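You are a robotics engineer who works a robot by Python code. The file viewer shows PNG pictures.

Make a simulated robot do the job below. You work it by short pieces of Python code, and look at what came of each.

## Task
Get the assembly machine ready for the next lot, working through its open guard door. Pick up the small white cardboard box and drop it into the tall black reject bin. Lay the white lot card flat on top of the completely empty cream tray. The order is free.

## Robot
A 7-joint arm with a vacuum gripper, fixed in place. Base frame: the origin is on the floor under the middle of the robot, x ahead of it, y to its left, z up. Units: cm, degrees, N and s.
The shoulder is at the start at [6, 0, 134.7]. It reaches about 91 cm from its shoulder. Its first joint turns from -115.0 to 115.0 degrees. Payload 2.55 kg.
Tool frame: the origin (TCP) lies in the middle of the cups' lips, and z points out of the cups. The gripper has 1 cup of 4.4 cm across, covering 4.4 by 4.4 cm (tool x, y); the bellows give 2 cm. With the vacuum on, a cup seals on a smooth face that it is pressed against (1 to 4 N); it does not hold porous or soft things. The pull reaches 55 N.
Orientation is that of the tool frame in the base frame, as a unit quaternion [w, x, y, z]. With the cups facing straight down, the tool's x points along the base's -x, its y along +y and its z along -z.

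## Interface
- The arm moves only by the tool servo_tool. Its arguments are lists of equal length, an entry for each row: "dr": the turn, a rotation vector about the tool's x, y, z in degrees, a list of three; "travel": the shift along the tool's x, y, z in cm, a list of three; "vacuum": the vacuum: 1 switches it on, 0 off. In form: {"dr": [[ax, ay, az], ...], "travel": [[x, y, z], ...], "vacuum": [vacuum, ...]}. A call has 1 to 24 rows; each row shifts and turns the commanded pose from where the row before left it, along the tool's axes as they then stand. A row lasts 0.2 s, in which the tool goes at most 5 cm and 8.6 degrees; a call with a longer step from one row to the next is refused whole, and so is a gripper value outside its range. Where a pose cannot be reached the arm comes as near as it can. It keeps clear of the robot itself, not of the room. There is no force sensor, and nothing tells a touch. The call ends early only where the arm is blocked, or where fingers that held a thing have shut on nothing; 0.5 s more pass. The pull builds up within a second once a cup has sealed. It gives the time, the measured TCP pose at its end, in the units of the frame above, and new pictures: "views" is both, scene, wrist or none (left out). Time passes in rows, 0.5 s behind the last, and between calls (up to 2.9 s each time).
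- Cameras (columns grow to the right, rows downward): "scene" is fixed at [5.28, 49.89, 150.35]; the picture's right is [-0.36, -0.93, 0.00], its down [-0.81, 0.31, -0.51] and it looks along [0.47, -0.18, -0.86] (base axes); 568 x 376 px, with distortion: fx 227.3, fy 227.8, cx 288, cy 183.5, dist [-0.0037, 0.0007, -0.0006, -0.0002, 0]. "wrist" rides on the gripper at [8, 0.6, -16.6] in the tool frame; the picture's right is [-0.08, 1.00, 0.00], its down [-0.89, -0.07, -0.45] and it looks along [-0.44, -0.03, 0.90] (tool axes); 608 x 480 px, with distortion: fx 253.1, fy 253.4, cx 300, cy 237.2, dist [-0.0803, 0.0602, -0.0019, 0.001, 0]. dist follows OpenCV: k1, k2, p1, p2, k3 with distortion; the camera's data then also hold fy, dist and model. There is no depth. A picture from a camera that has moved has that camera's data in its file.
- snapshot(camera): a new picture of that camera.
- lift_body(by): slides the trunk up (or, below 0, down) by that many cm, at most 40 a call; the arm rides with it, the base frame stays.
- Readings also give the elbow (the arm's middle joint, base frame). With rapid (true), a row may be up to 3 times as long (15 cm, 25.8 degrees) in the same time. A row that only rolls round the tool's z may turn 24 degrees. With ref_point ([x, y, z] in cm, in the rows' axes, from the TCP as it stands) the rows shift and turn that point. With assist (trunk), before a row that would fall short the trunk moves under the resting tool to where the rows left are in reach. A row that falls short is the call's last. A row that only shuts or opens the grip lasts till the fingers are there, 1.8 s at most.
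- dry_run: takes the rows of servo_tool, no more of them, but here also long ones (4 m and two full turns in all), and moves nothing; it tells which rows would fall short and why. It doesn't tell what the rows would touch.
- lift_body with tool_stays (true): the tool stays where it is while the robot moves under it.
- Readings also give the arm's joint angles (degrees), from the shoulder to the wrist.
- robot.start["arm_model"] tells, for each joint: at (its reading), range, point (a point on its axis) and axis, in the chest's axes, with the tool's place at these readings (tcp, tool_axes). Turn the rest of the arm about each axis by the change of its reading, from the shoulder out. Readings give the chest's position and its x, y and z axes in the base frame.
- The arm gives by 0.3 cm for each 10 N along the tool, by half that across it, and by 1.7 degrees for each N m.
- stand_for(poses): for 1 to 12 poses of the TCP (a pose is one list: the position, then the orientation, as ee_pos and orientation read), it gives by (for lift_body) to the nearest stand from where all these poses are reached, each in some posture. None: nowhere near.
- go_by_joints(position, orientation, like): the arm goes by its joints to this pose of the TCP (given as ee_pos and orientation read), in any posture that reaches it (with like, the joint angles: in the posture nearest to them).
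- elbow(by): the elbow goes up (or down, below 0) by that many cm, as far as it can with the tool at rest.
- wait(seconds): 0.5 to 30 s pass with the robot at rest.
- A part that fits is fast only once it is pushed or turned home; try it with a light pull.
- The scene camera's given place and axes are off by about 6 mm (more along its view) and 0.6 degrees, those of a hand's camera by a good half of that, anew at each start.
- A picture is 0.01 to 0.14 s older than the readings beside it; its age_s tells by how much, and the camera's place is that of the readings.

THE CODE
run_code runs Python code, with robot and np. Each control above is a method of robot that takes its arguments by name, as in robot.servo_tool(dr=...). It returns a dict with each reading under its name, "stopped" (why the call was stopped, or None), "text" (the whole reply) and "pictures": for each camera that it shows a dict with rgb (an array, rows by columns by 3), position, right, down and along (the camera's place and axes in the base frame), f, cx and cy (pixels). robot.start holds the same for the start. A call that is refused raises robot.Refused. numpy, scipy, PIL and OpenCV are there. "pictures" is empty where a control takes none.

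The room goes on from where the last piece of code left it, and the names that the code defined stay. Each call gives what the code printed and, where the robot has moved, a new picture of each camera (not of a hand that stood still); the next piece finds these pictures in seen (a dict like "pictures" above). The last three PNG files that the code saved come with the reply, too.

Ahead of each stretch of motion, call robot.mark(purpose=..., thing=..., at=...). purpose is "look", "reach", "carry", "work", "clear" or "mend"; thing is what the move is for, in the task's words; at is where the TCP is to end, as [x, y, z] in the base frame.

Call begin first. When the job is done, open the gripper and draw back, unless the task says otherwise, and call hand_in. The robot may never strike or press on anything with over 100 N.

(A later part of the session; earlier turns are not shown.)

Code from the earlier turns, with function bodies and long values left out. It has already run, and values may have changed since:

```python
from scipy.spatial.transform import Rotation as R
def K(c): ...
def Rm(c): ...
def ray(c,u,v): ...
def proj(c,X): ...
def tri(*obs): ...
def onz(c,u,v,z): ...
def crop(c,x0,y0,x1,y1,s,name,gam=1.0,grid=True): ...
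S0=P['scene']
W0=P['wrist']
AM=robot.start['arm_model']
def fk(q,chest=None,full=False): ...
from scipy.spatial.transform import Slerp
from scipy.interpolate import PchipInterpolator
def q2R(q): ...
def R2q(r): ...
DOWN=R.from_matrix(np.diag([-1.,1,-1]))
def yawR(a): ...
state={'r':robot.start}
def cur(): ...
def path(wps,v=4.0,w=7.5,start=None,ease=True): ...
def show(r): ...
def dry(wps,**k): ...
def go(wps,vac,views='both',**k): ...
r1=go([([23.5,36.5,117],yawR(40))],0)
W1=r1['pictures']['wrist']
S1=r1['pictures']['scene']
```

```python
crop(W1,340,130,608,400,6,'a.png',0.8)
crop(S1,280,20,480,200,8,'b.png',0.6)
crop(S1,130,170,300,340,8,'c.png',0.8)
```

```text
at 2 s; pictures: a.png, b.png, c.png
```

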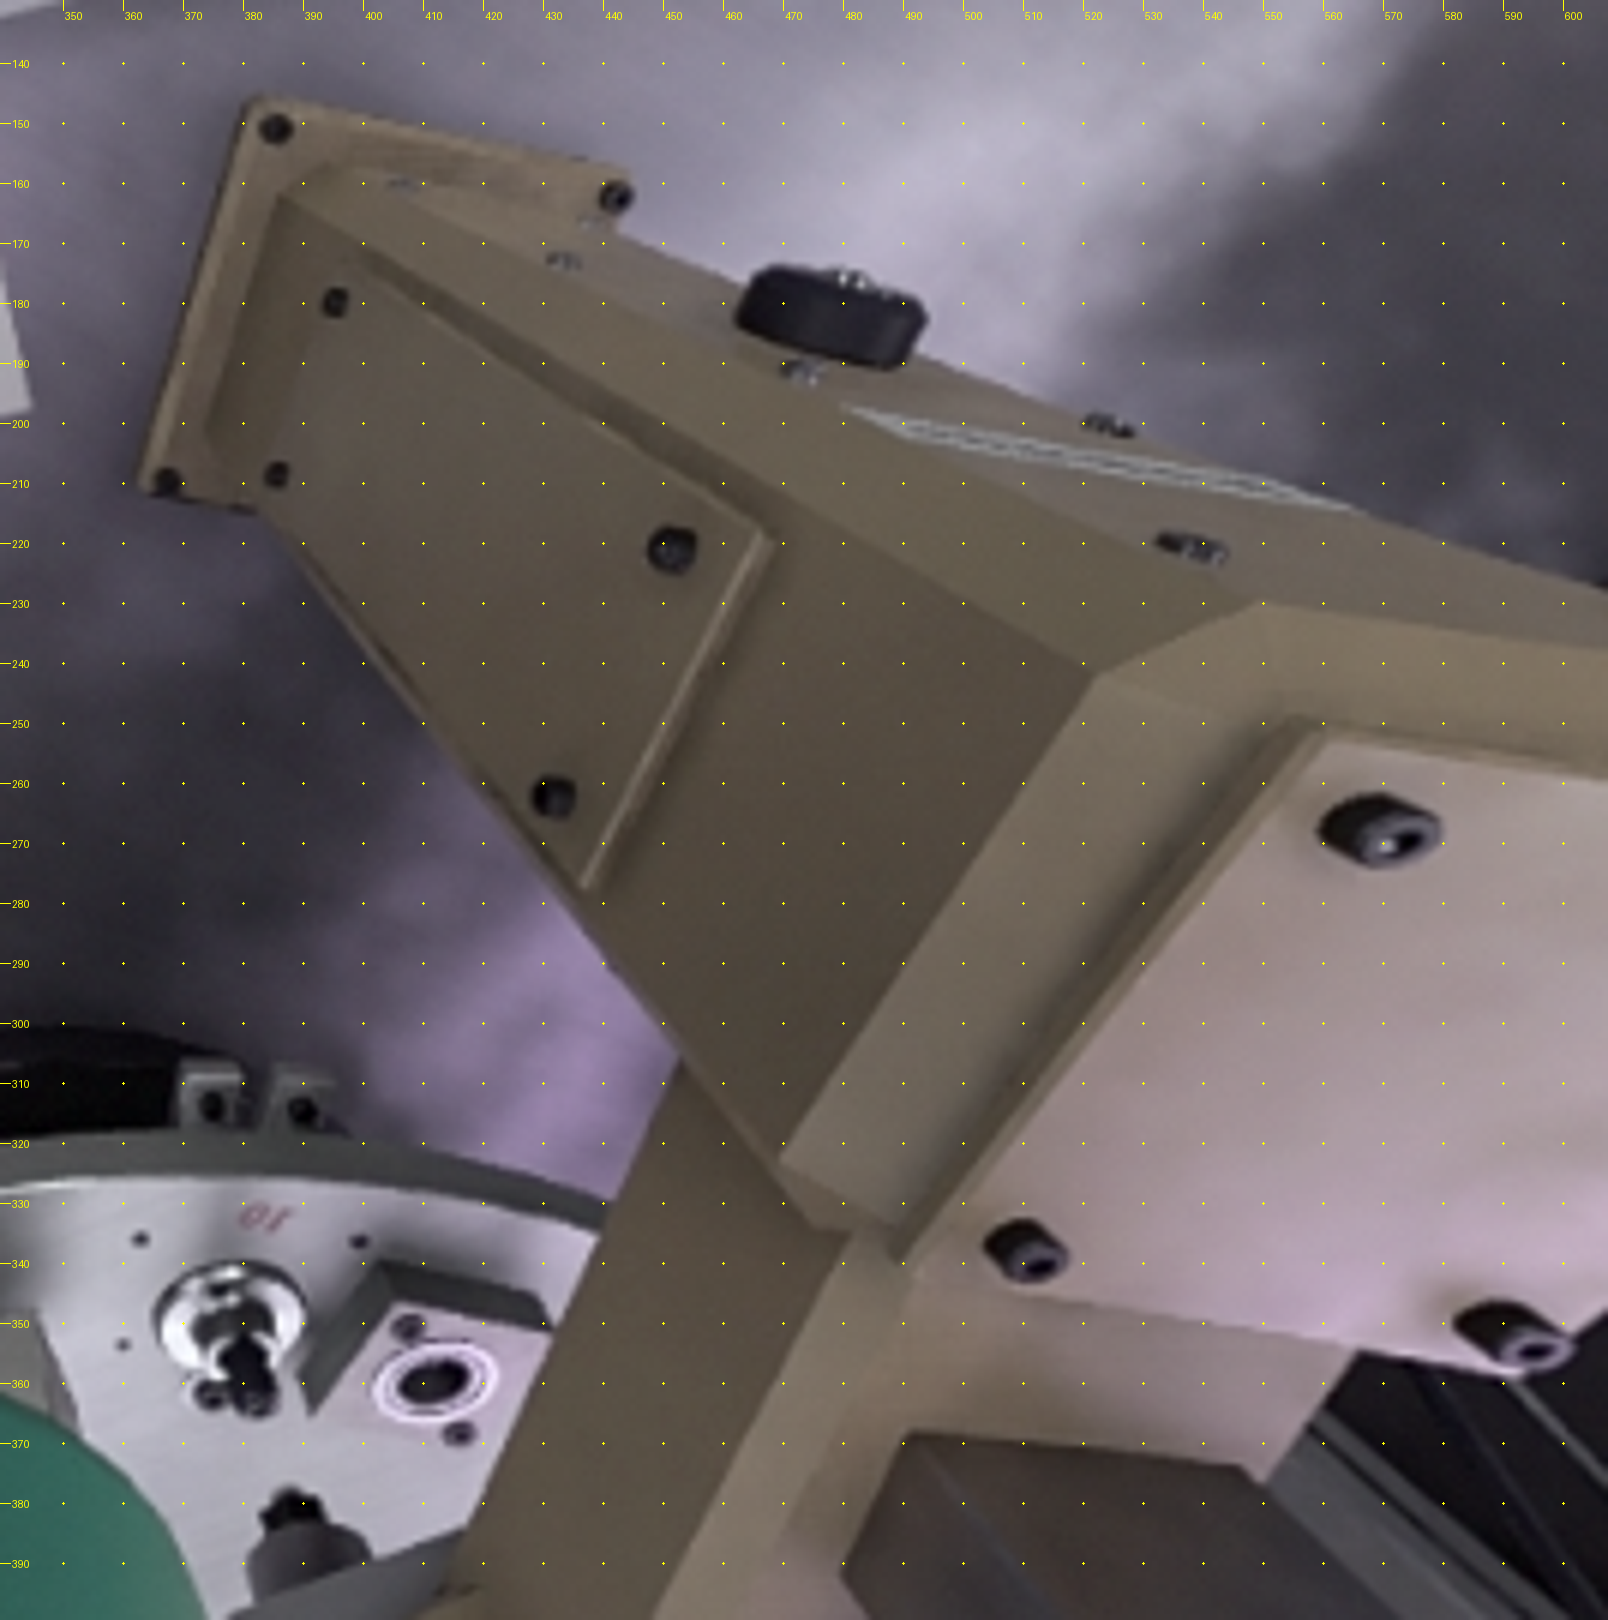

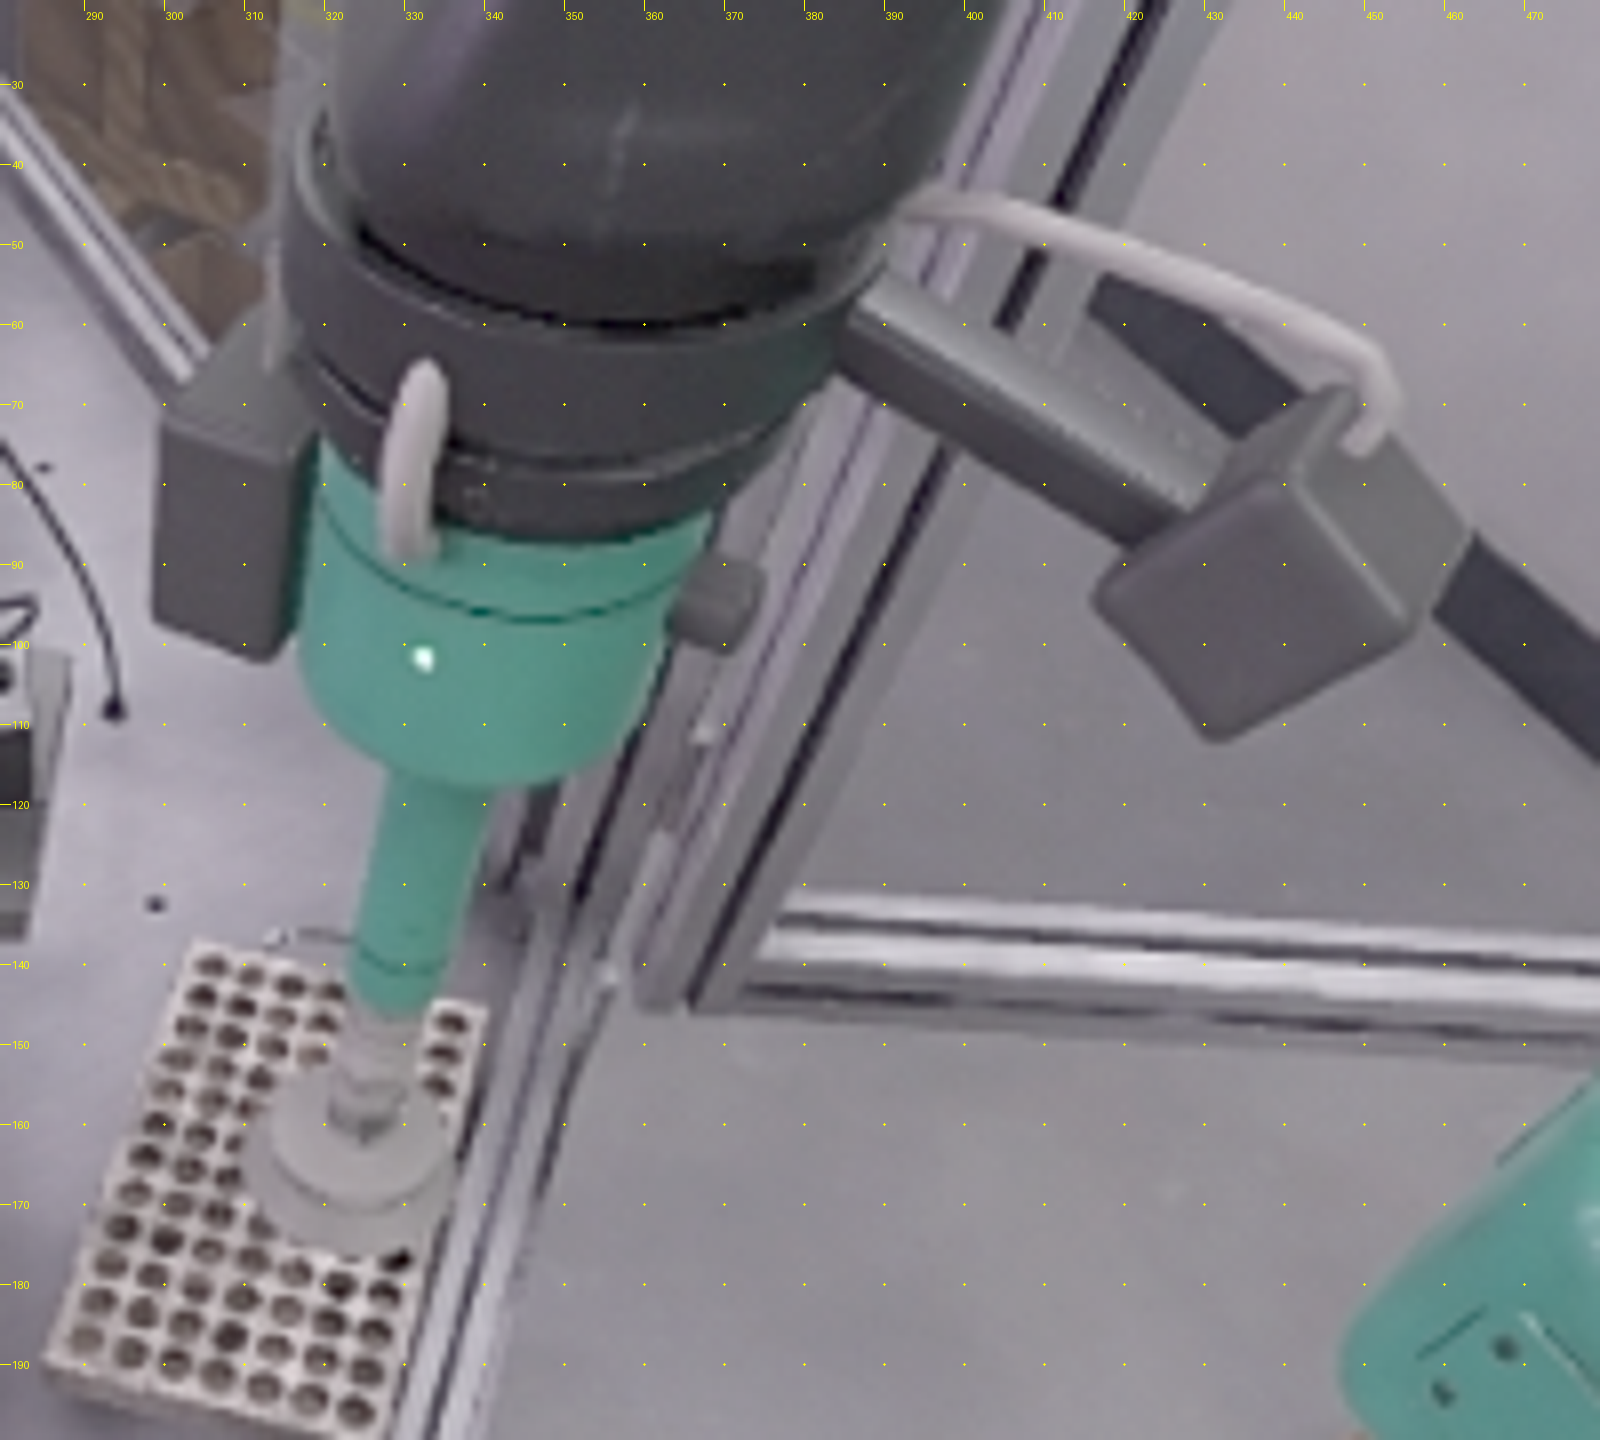

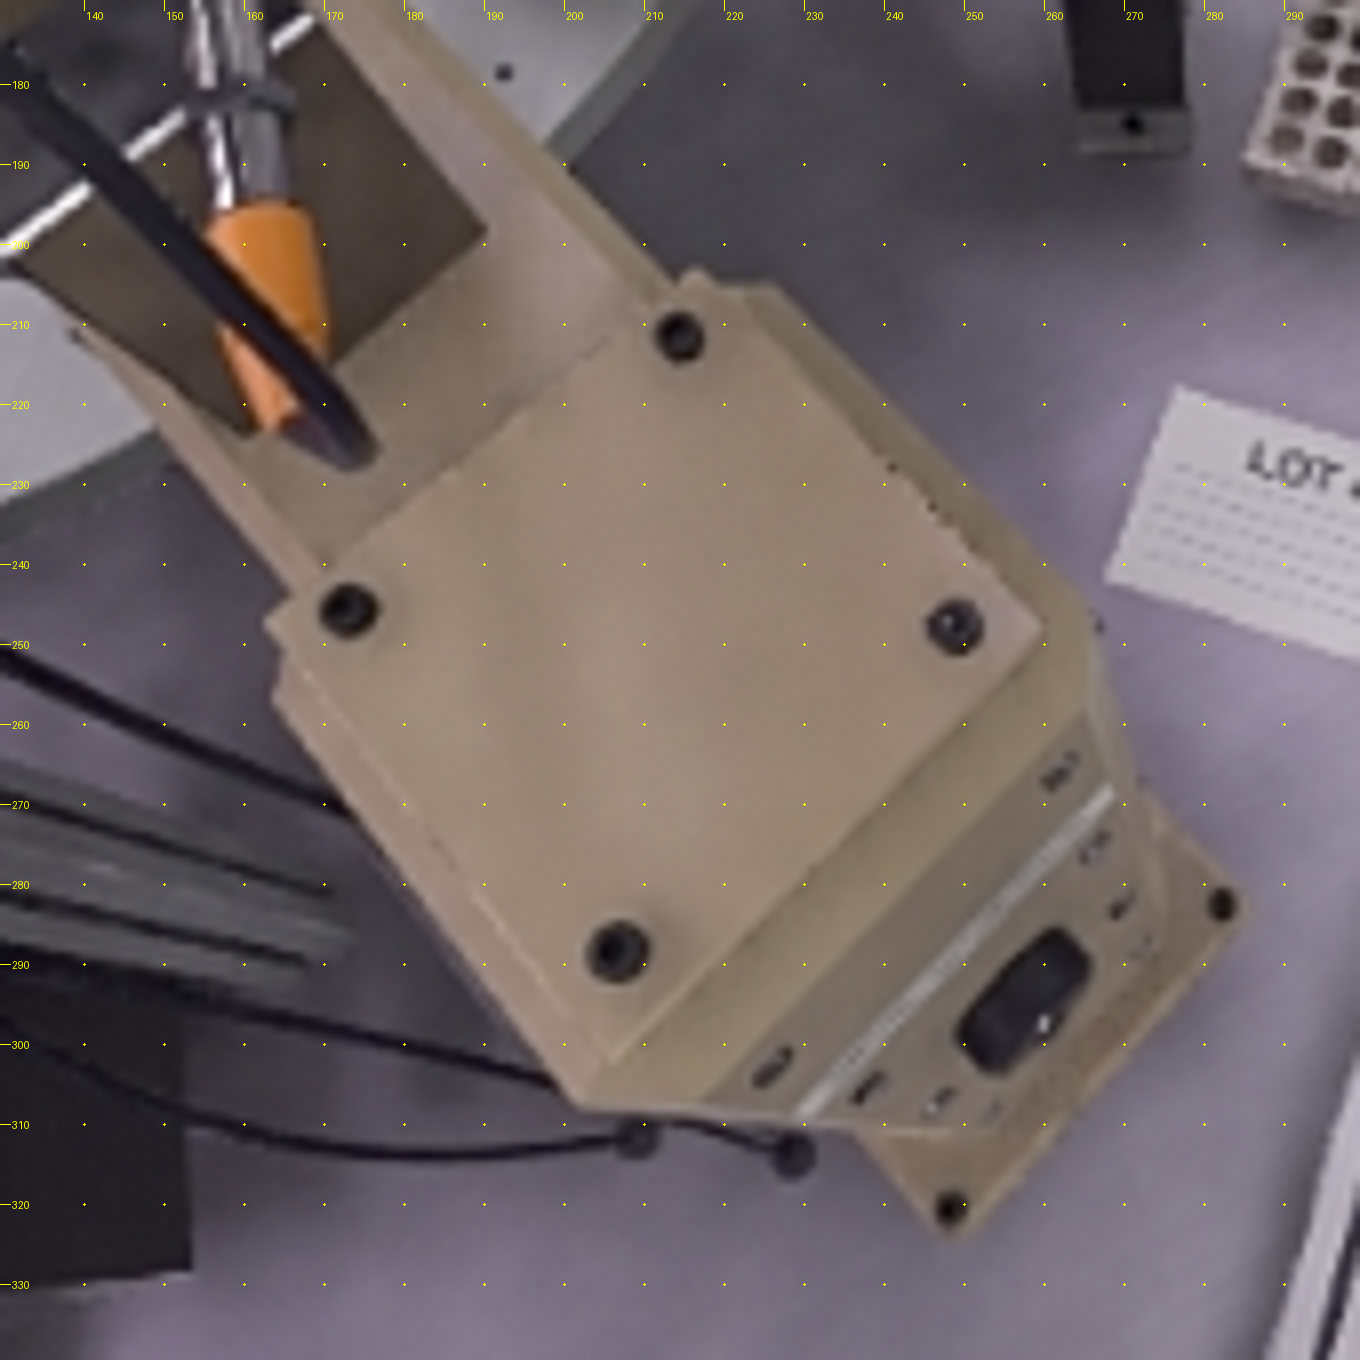

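```python
from scipy.optimize import least_squares
RAW={'S':S0,'0':W0,'1':W1}
POSE={'0':robot.start,'1':r1}
OBS={
'card TL':{'S':(276.5,217.5),'0':(373.4,202.8),'1':(309.3,206.9)},
'card BL':{'S':(267.6,242),'0':(395.8,176.3),'1':(344.9,197.5)},
'tray nearL':{'S':(285,189.3),'0':(351.6,234.5),'1':(268.6,222.3)},
'tray farR':{'S':(340.3,145.8),'0':(257.8,273.5),'1':(142.6,193.2)},
'tray farL':{'S':(303.8,136.8),'1':(175,248.8)},
'tray nearR':{'S':(327.5,201),'0':(305.3,206),'1':(244.3,159.3)},
'h nearL':{'S':(290.2,187),'0':(343.8,236.2),'1':(260,218.1)},
'h farR':{'S':(336,147.4),'0':(264.2,272.3),'1':(151.2,197.2)},
'h farL':{'S':(306,140.2),'1':(177,242.3)},
'h nearR':{'S':(324,195.9),'1':(240.4,168)},
'table hole1':{'S':(299,132.5),'1':(171.5,256.8)},
'table hole2':{'S':(284.9,78),'1':(106.7,325)},
'cable end':{'S':(293.6,108.3),'1':(142.2,285.7)},
'cable end2':{'0':(332,303.5),'1':(203.5,278.1)},
'foot bolt':{'0':(343.3,304.2),'1':(214.5,285.8)},
'post bolt':{'S':(271,185),'0':(363.8,244.8)},
'plate bolt':{'S':(274.6,127.8),'0':(386.4,317.3),'1':(244,319.8)},
'blk bolt R':{'S':(279,104),'0':(374.4,348.7),'1':(208,346)},
'blk bolt L':{'S':(232.6,106),'0':(433.3,357)},
'plate near c':{'S':(283.2,133.6),'0':(379,307),'1':(243,304.6)},
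'plate far c':{'S':(288.4,101.3),'0':(346.7,349),'1':(178,330.5)},
'box top near R':{'S':(185,140.3),'0':(516,327.5)},
'box top far R':{'S':(198.3,116),'0':(479.5,352.8)},
'box top far L':{'S':(180,112.5),'0':(498.5,362.5)},
'box bot near R':{'S':(198,162.5),'0':(480.5,292.5),'1':(345.5,347.5)},
'orange tip':{'S':(180,131),'0':(540,341.5)},
'press foot bolt':{'S':(282.2,282.7),'0':(403,120),'1':(385.5,150.9)},
'press foot bolt2':{'S':(248.3,320.5),'0':(460.2,87.2),'1':(442.2,162.2)},
'press foot bolt3':{'0':(421.2,171.7),'1':(367.4,209.8)},
'ps1':{'0':(427.7,140),'1':(395.3,179.8)},
'ps2':{'0':(435.8,165.3),'1':(385.6,208.5)},
'ps3':{'0':(496.2,154.9),'1':(451.5,221)},
'ps4':{'0':(503.6,192.2),'1':(431.7,262.2)},
'pt1':{'S':(248.8,247.7),'1':(572.5,269.5)},
'pt2':{'S':(214.1,211.3),'1':(512.3,339.6)},
'pt3':{'S':(172.5,245.5),'1':(595,354.5)},
'orange2':{'S':(222,62),'0':(394.5,412.5)},
'plate top':{'S':(182.5,60),'0':(450,425.5)},
'pin':{'S':(197.5,84.5),'0':(434,388.5)},
'dial hole':{'S':(192.4,178.6),'0':(490.7,274.4),'1':(362.9,336)},
'dial hole2':{'S':(216.7,142.6),'0':(441,312.4)},
'dial hole3':{'0':(528.6,255.6),'1':(399.3,336.4)},
'dial hole4':{'0':(499.9,289.6),'1':(360,353.5)},
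'binFL':{'S':(224.6,38.5),'1':(139.5,438)},
'binFR':{'S':(252,35.8),'1':(97.5,421)},
'brass':{'S':(230.6,71.7),'1':(190,402),'0':(385,396.5)},
'shelf L':{'S':(231,82.5),'1':(200.7,387.7)},
}
CUPS=[('0',(407.5,149.3)),('1',(323,164.7))]
def corr(c,d):
    M=Rm(c);U,_,Vt=np.linalg.svd(M);M=U@Vt
    M2=R.from_rotvec(np.radians(d[3:6])).as_matrix()@M
    o=dict(c);o['position']=np.array(c['position'])+M.T@d[:3];o['right'],o['down'],o['along']=M2;return o
def BA(verbose=True):
    global C,PT,DS,DW
    names=list(OBS);ws=[k for k in RAW if k!='S']
    X0=np.array([tri(*[(RAW[k],*uv) for k,uv in OBS[n].items()])[0] for n in names])
    def cams(x):
        C={'S':corr(RAW['S'],x[:6])}
        for i,k in enumerate(ws): C[k]=corr(RAW[k],x[6:12]+x[12+6*i:18+6*i])
        return C
    nc=12+6*len(ws)
    idx={k:[i for i,n in enumerate(names) if k in OBS[n]] for k in RAW};uvs={k:np.array([OBS[names[i]][k] for i in idx[k]]) for k in RAW}
    def res(x):
        C=cams(x);X=x[nc:].reshape(-1,3);r=[]
        for k in RAW:
            if idx[k]: r+=list(((proj(C[k],X[idx[k]])-uvs[k])/0.35).ravel())
        for k,uv in CUPS: r+=list((proj(C['S'],POSE[k]['ee_pos'])[0]-uv)/1.0)
        r+=list((proj(C['0'],POSE['0']['ee_pos'])[0]-(297.2,231))/0.8)
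        r+=list(x[:6]/[.6,.6,1.,.6,.6,.6])+list(x[6:12]/[.35,.35,.5,.35,.35,.35])+list(x[12:nc]/np.tile([.05,.05,.05,.1,.1,.1],len(ws)))
        zs=[X[names.index(n),2] for n in ('card TL','card BL','table hole1','table hole2')];r+=list((np.array(zs)-np.mean(zs))/0.15)
        return np.array(r)
    s=least_squares(res,np.r_[np.zeros(nc),X0.ravel()],loss='soft_l1',f_scale=2)
    C=cams(s.x);X=s.x[nc:].reshape(-1,3);PT=dict(zip(names,X));DS=s.x[:6];DW=s.x[6:12]
    sd=np.sqrt(np.diag(np.linalg.inv(s.jac.T@s.jac)))
    print('scene',DS.round(2),'wrist',DW.round(2),'cost',s.cost,len(s.fun)-len(s.x));print(s.x[12:nc].reshape(-1,6).round(2))
    if verbose:
        for i,n in enumerate(names): print(n,X[i].round(2),sd[nc+3*i:nc+3*i+3].round(2),{k:round(float(np.linalg.norm(proj(C[k],X[i])[0]-uv)),1) for k,uv in OBS[n].items()})
BA()
```

```text
scene [-0.35  0.79  1.91  0.28 -0.5  -0.09] wrist [ 0.15  0.01 -1.12  0.18 -0.18  0.2 ] cost 24.99027065733967 89
[[ 0.02  0.03 -0.01 -0.   -0.05  0.04]
 [-0.02 -0.03  0.    0.02  0.04 -0.02]]
card TL [30.32 43.76 84.35] [0.23 0.2  0.48] {'S': 0.1, '0': 0.1, '1': 0.2}
card BL [24.39 48.57 84.31] [0.21 0.22 0.47] {'S': 0.2, '0': 0.2, '1': 0.1}
tray nearL [37.31 38.37 86.37] [0.3  0.18 0.53] {'S': 0.2, '0': 0.2, '1': 0.1}
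tray farR [46.57 14.25 86.53] [0.49 0.29 0.67] {'S': 0.3, '0': 0.2, '1': 0.0}
tray farL [54.38 24.76 86.99] [0.61 0.26 0.73] {'S': 0.0, '1': 0.0}
tray nearR [29.17 27.8  86.33] [0.24 0.15 0.56] {'S': 0.5, '0': 0.4, '1': 0.2}
h nearL [37.67 36.49 86.14] [0.31 0.18 0.54] {'S': 0.1, '0': 0.2, '1': 0.2}
h farR [46.45 15.94 86.39] [0.48 0.27 0.66] {'S': 0.0, '0': 0.0, '1': 0.0}
h farL [53.11 24.39 86.33] [0.6  0.26 0.75] {'S': 0.2, '1': 0.1}
h nearR [30.99 28.03 86.32] [0.27 0.17 0.62] {'S': 0.1, '1': 0.0}
table hole1 [59.04 24.52 84.34] [0.5  0.26 0.49] {'S': 0.1, '1': 0.1}
table hole2 [90.95 18.06 84.34] [0.86 0.42 0.49] {'S': 0.1, '1': 0.0}
cable end [71.76 21.57 84.26] [0.95 0.36 0.86] {'S': 0.2, '1': 0.1}
cable end2 [58.91 33.38 85.75] [1.8  0.27 2.02] {'0': 0.1, '1': 0.0}
foot bolt [59.23 36.54 85.97] [2.05 0.38 2.28] {'0': 0.1, '1': 0.1}
post bolt [41.06 41.74 85.08] [0.37 0.21 0.57] {'S': 0.1, '0': 0.1}
plate bolt [ 40.21  39.63 110.76] [0.27 0.15 0.27] {'S': 0.0, '0': 0.1, '1': 0.1}
blk bolt R [ 43.78  37.21 113.69] [0.31 0.15 0.26] {'S': 0.2, '0': 0.3, '1': 0.3}
blk bolt L [ 46.69  46.9  113.77] [0.34 0.21 0.27] {'S': 0.2, '0': 0.1}
plate near c [ 38.23  38.35 110.5 ] [0.26 0.14 0.28] {'S': 0.2, '0': 0.4, '1': 0.4}
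plate far c [ 47.71  33.42 110.34] [0.36 0.16 0.3 ] {'S': 0.3, '0': 0.2, '1': 0.3}
box top near R [ 40.73  57.99 113.84] [0.3  0.28 0.27] {'S': 0.7, '0': 0.5}
box top far R [ 46.68  54.44 113.46] [0.35 0.26 0.27] {'S': 0.1, '0': 0.1}
box top far L [ 48.98  57.88 113.63] [0.37 0.3  0.28] {'S': 0.1, '0': 0.1}
box bot near R [ 40.82  58.05 105.85] [0.3  0.28 0.31] {'S': 0.5, '0': 0.3, '1': 0.3}
orange tip [ 39.39  57.69 117.45] [0.29 0.27 0.25] {'S': 0.1, '0': 0.1}
press foot bolt [12.73 48.51 85.75] [0.18 0.22 0.46] {'S': 0.1, '0': 0.1, '1': 0.1}
press foot bolt2 [ 7.84 58.81 85.79] [0.21 0.29 0.46] {'S': 0.2, '0': 0.1, '1': 0.1}
press foot bolt3 [23.53 53.75 85.32] [0.28 0.5  1.06] {'0': 0.0, '1': 0.0}
ps1 [15.77 49.93 94.45] [0.17 0.3  0.62] {'0': 0.0, '1': 0.0}
ps2 [20.27 52.06 94.44] [0.2  0.38 0.71] {'0': 0.0, '1': 0.0}
ps3 [ 15.76  50.01 111.33] [0.14 0.23 0.32] {'0': 0.0, '1': 0.0}
ps4 [ 20.29  52.14 111.34] [0.16 0.3  0.37] {'0': 0.1, '1': 0.1}
pt1 [ 13.87  51.8  120.8 ] [0.13 0.19 0.21] {'S': 0.2, '1': 0.1}
pt2 [ 20.01  54.68 120.8 ] [0.15 0.21 0.21] {'S': 0.0, '1': 0.0}
pt3 [ 17.39  60.26 120.87] [0.17 0.25 0.22] {'S': 0.1, '1': 0.1}
orange2 [ 71.57  44.73 108.91] [0.63 0.31 0.36] {'S': 0.3, '0': 0.2}
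plate top [ 70.32  54.8  112.35] [0.6  0.35 0.33] {'S': 0.2, '0': 0.1}
pin [ 65.91  53.26 107.45] [0.56 0.33 0.36] {'S': 0.3, '0': 0.2}
dial hole [ 38.4   60.38 104.  ] [0.29 0.3  0.32] {'S': 0.2, '0': 0.2, '1': 0.1}
dial hole2 [ 46.81  52.96 104.05] [0.36 0.26 0.35] {'S': 0.2, '0': 0.1}
dial hole3 [ 35.55  66.87 102.93] [0.54 0.85 0.81] {'0': 0.0, '1': 0.0}
dial hole4 [ 42.86  63.96 103.04] [1.04 1.19 1.22] {'0': 0.0, '1': 0.1}
binFL [ 91.92  40.14 104.69] [0.93 0.39 0.44] {'S': 0.4, '1': 0.2}
binFR [ 91.14  30.48 104.12] [0.97 0.38 0.46] {'S': 0.1, '1': 0.0}
brass [ 69.79  43.17 106.41] [0.59 0.29 0.36] {'S': 0.4, '1': 0.1, '0': 0.3}
shelf L [ 68.55  43.9  103.93] [0.61 0.29 0.39] {'S': 0.1, '1': 0.0}
at 2 s; pictures: none, as the robot has not moved
```

```python
robot.mark(purpose='reach',thing='white lot card',at=[23.4,41.2,84])
r2=go([([23.4,41.2,95],yawR(40))],0)
W2=r2['pictures']['wrist'];S2=r2['pictures']['scene']
RAW['2']=W2;POSE['2']=r2
c2=corr(W2,DW)
for n,X in PT.items():
    uv=proj(c2,X)[0]
    if 0<uv[0]<608 and 0<uv[1]<480 and (X-c2['position'])@c2['along']>0: print(n,uv.round(1))
crop(W2,0,100,300,400,6,'a.png',0.7)
crop(W2,220,100,608,400,5,'b.png',0.7)
crop(S2,240,100,400,270,9,'c.png',0.7)
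```

```text
{'stopped': None, 'time_s': 4.5, 'ee_pos': [23.3, 41.29, 95.08], 'orientation': [0.002, -0.344, 0.939, 0.0], 'joint angles': [-67.0, 49.9, 10.4, 94.0, -0.1, 25.4, 26.9], 'elbow': [16.69, 25.38, 149.54], 'chest position': [0.04, 0.33, 134.75]}
card TL [281.7 245.6]
card BL [340.4 231.4]
tray nearL [214.4 270.6]
tray farL [ 66.3 308. ]
tray nearR [160.5 168. ]
h nearL [200.4 264.1]
h farL [ 70.1 297.6]
h nearR [156.1 183.2]
table hole1 [ 72.1 313.7]
cable end [ 28.8 354.3]
cable end2 [125.5 344.2]
foot bolt [143.6 354.5]
post bolt [226.6 295. ]
press foot bolt [413.7 155.3]
press foot bolt2 [512.4 175.7]
press foot bolt3 [377.3 251.8]
ps1 [442.1 216.5]
ps2 [417.5 268.3]
at 4 s; pictures: scene, wrist, a.png, b.png, c.png
```

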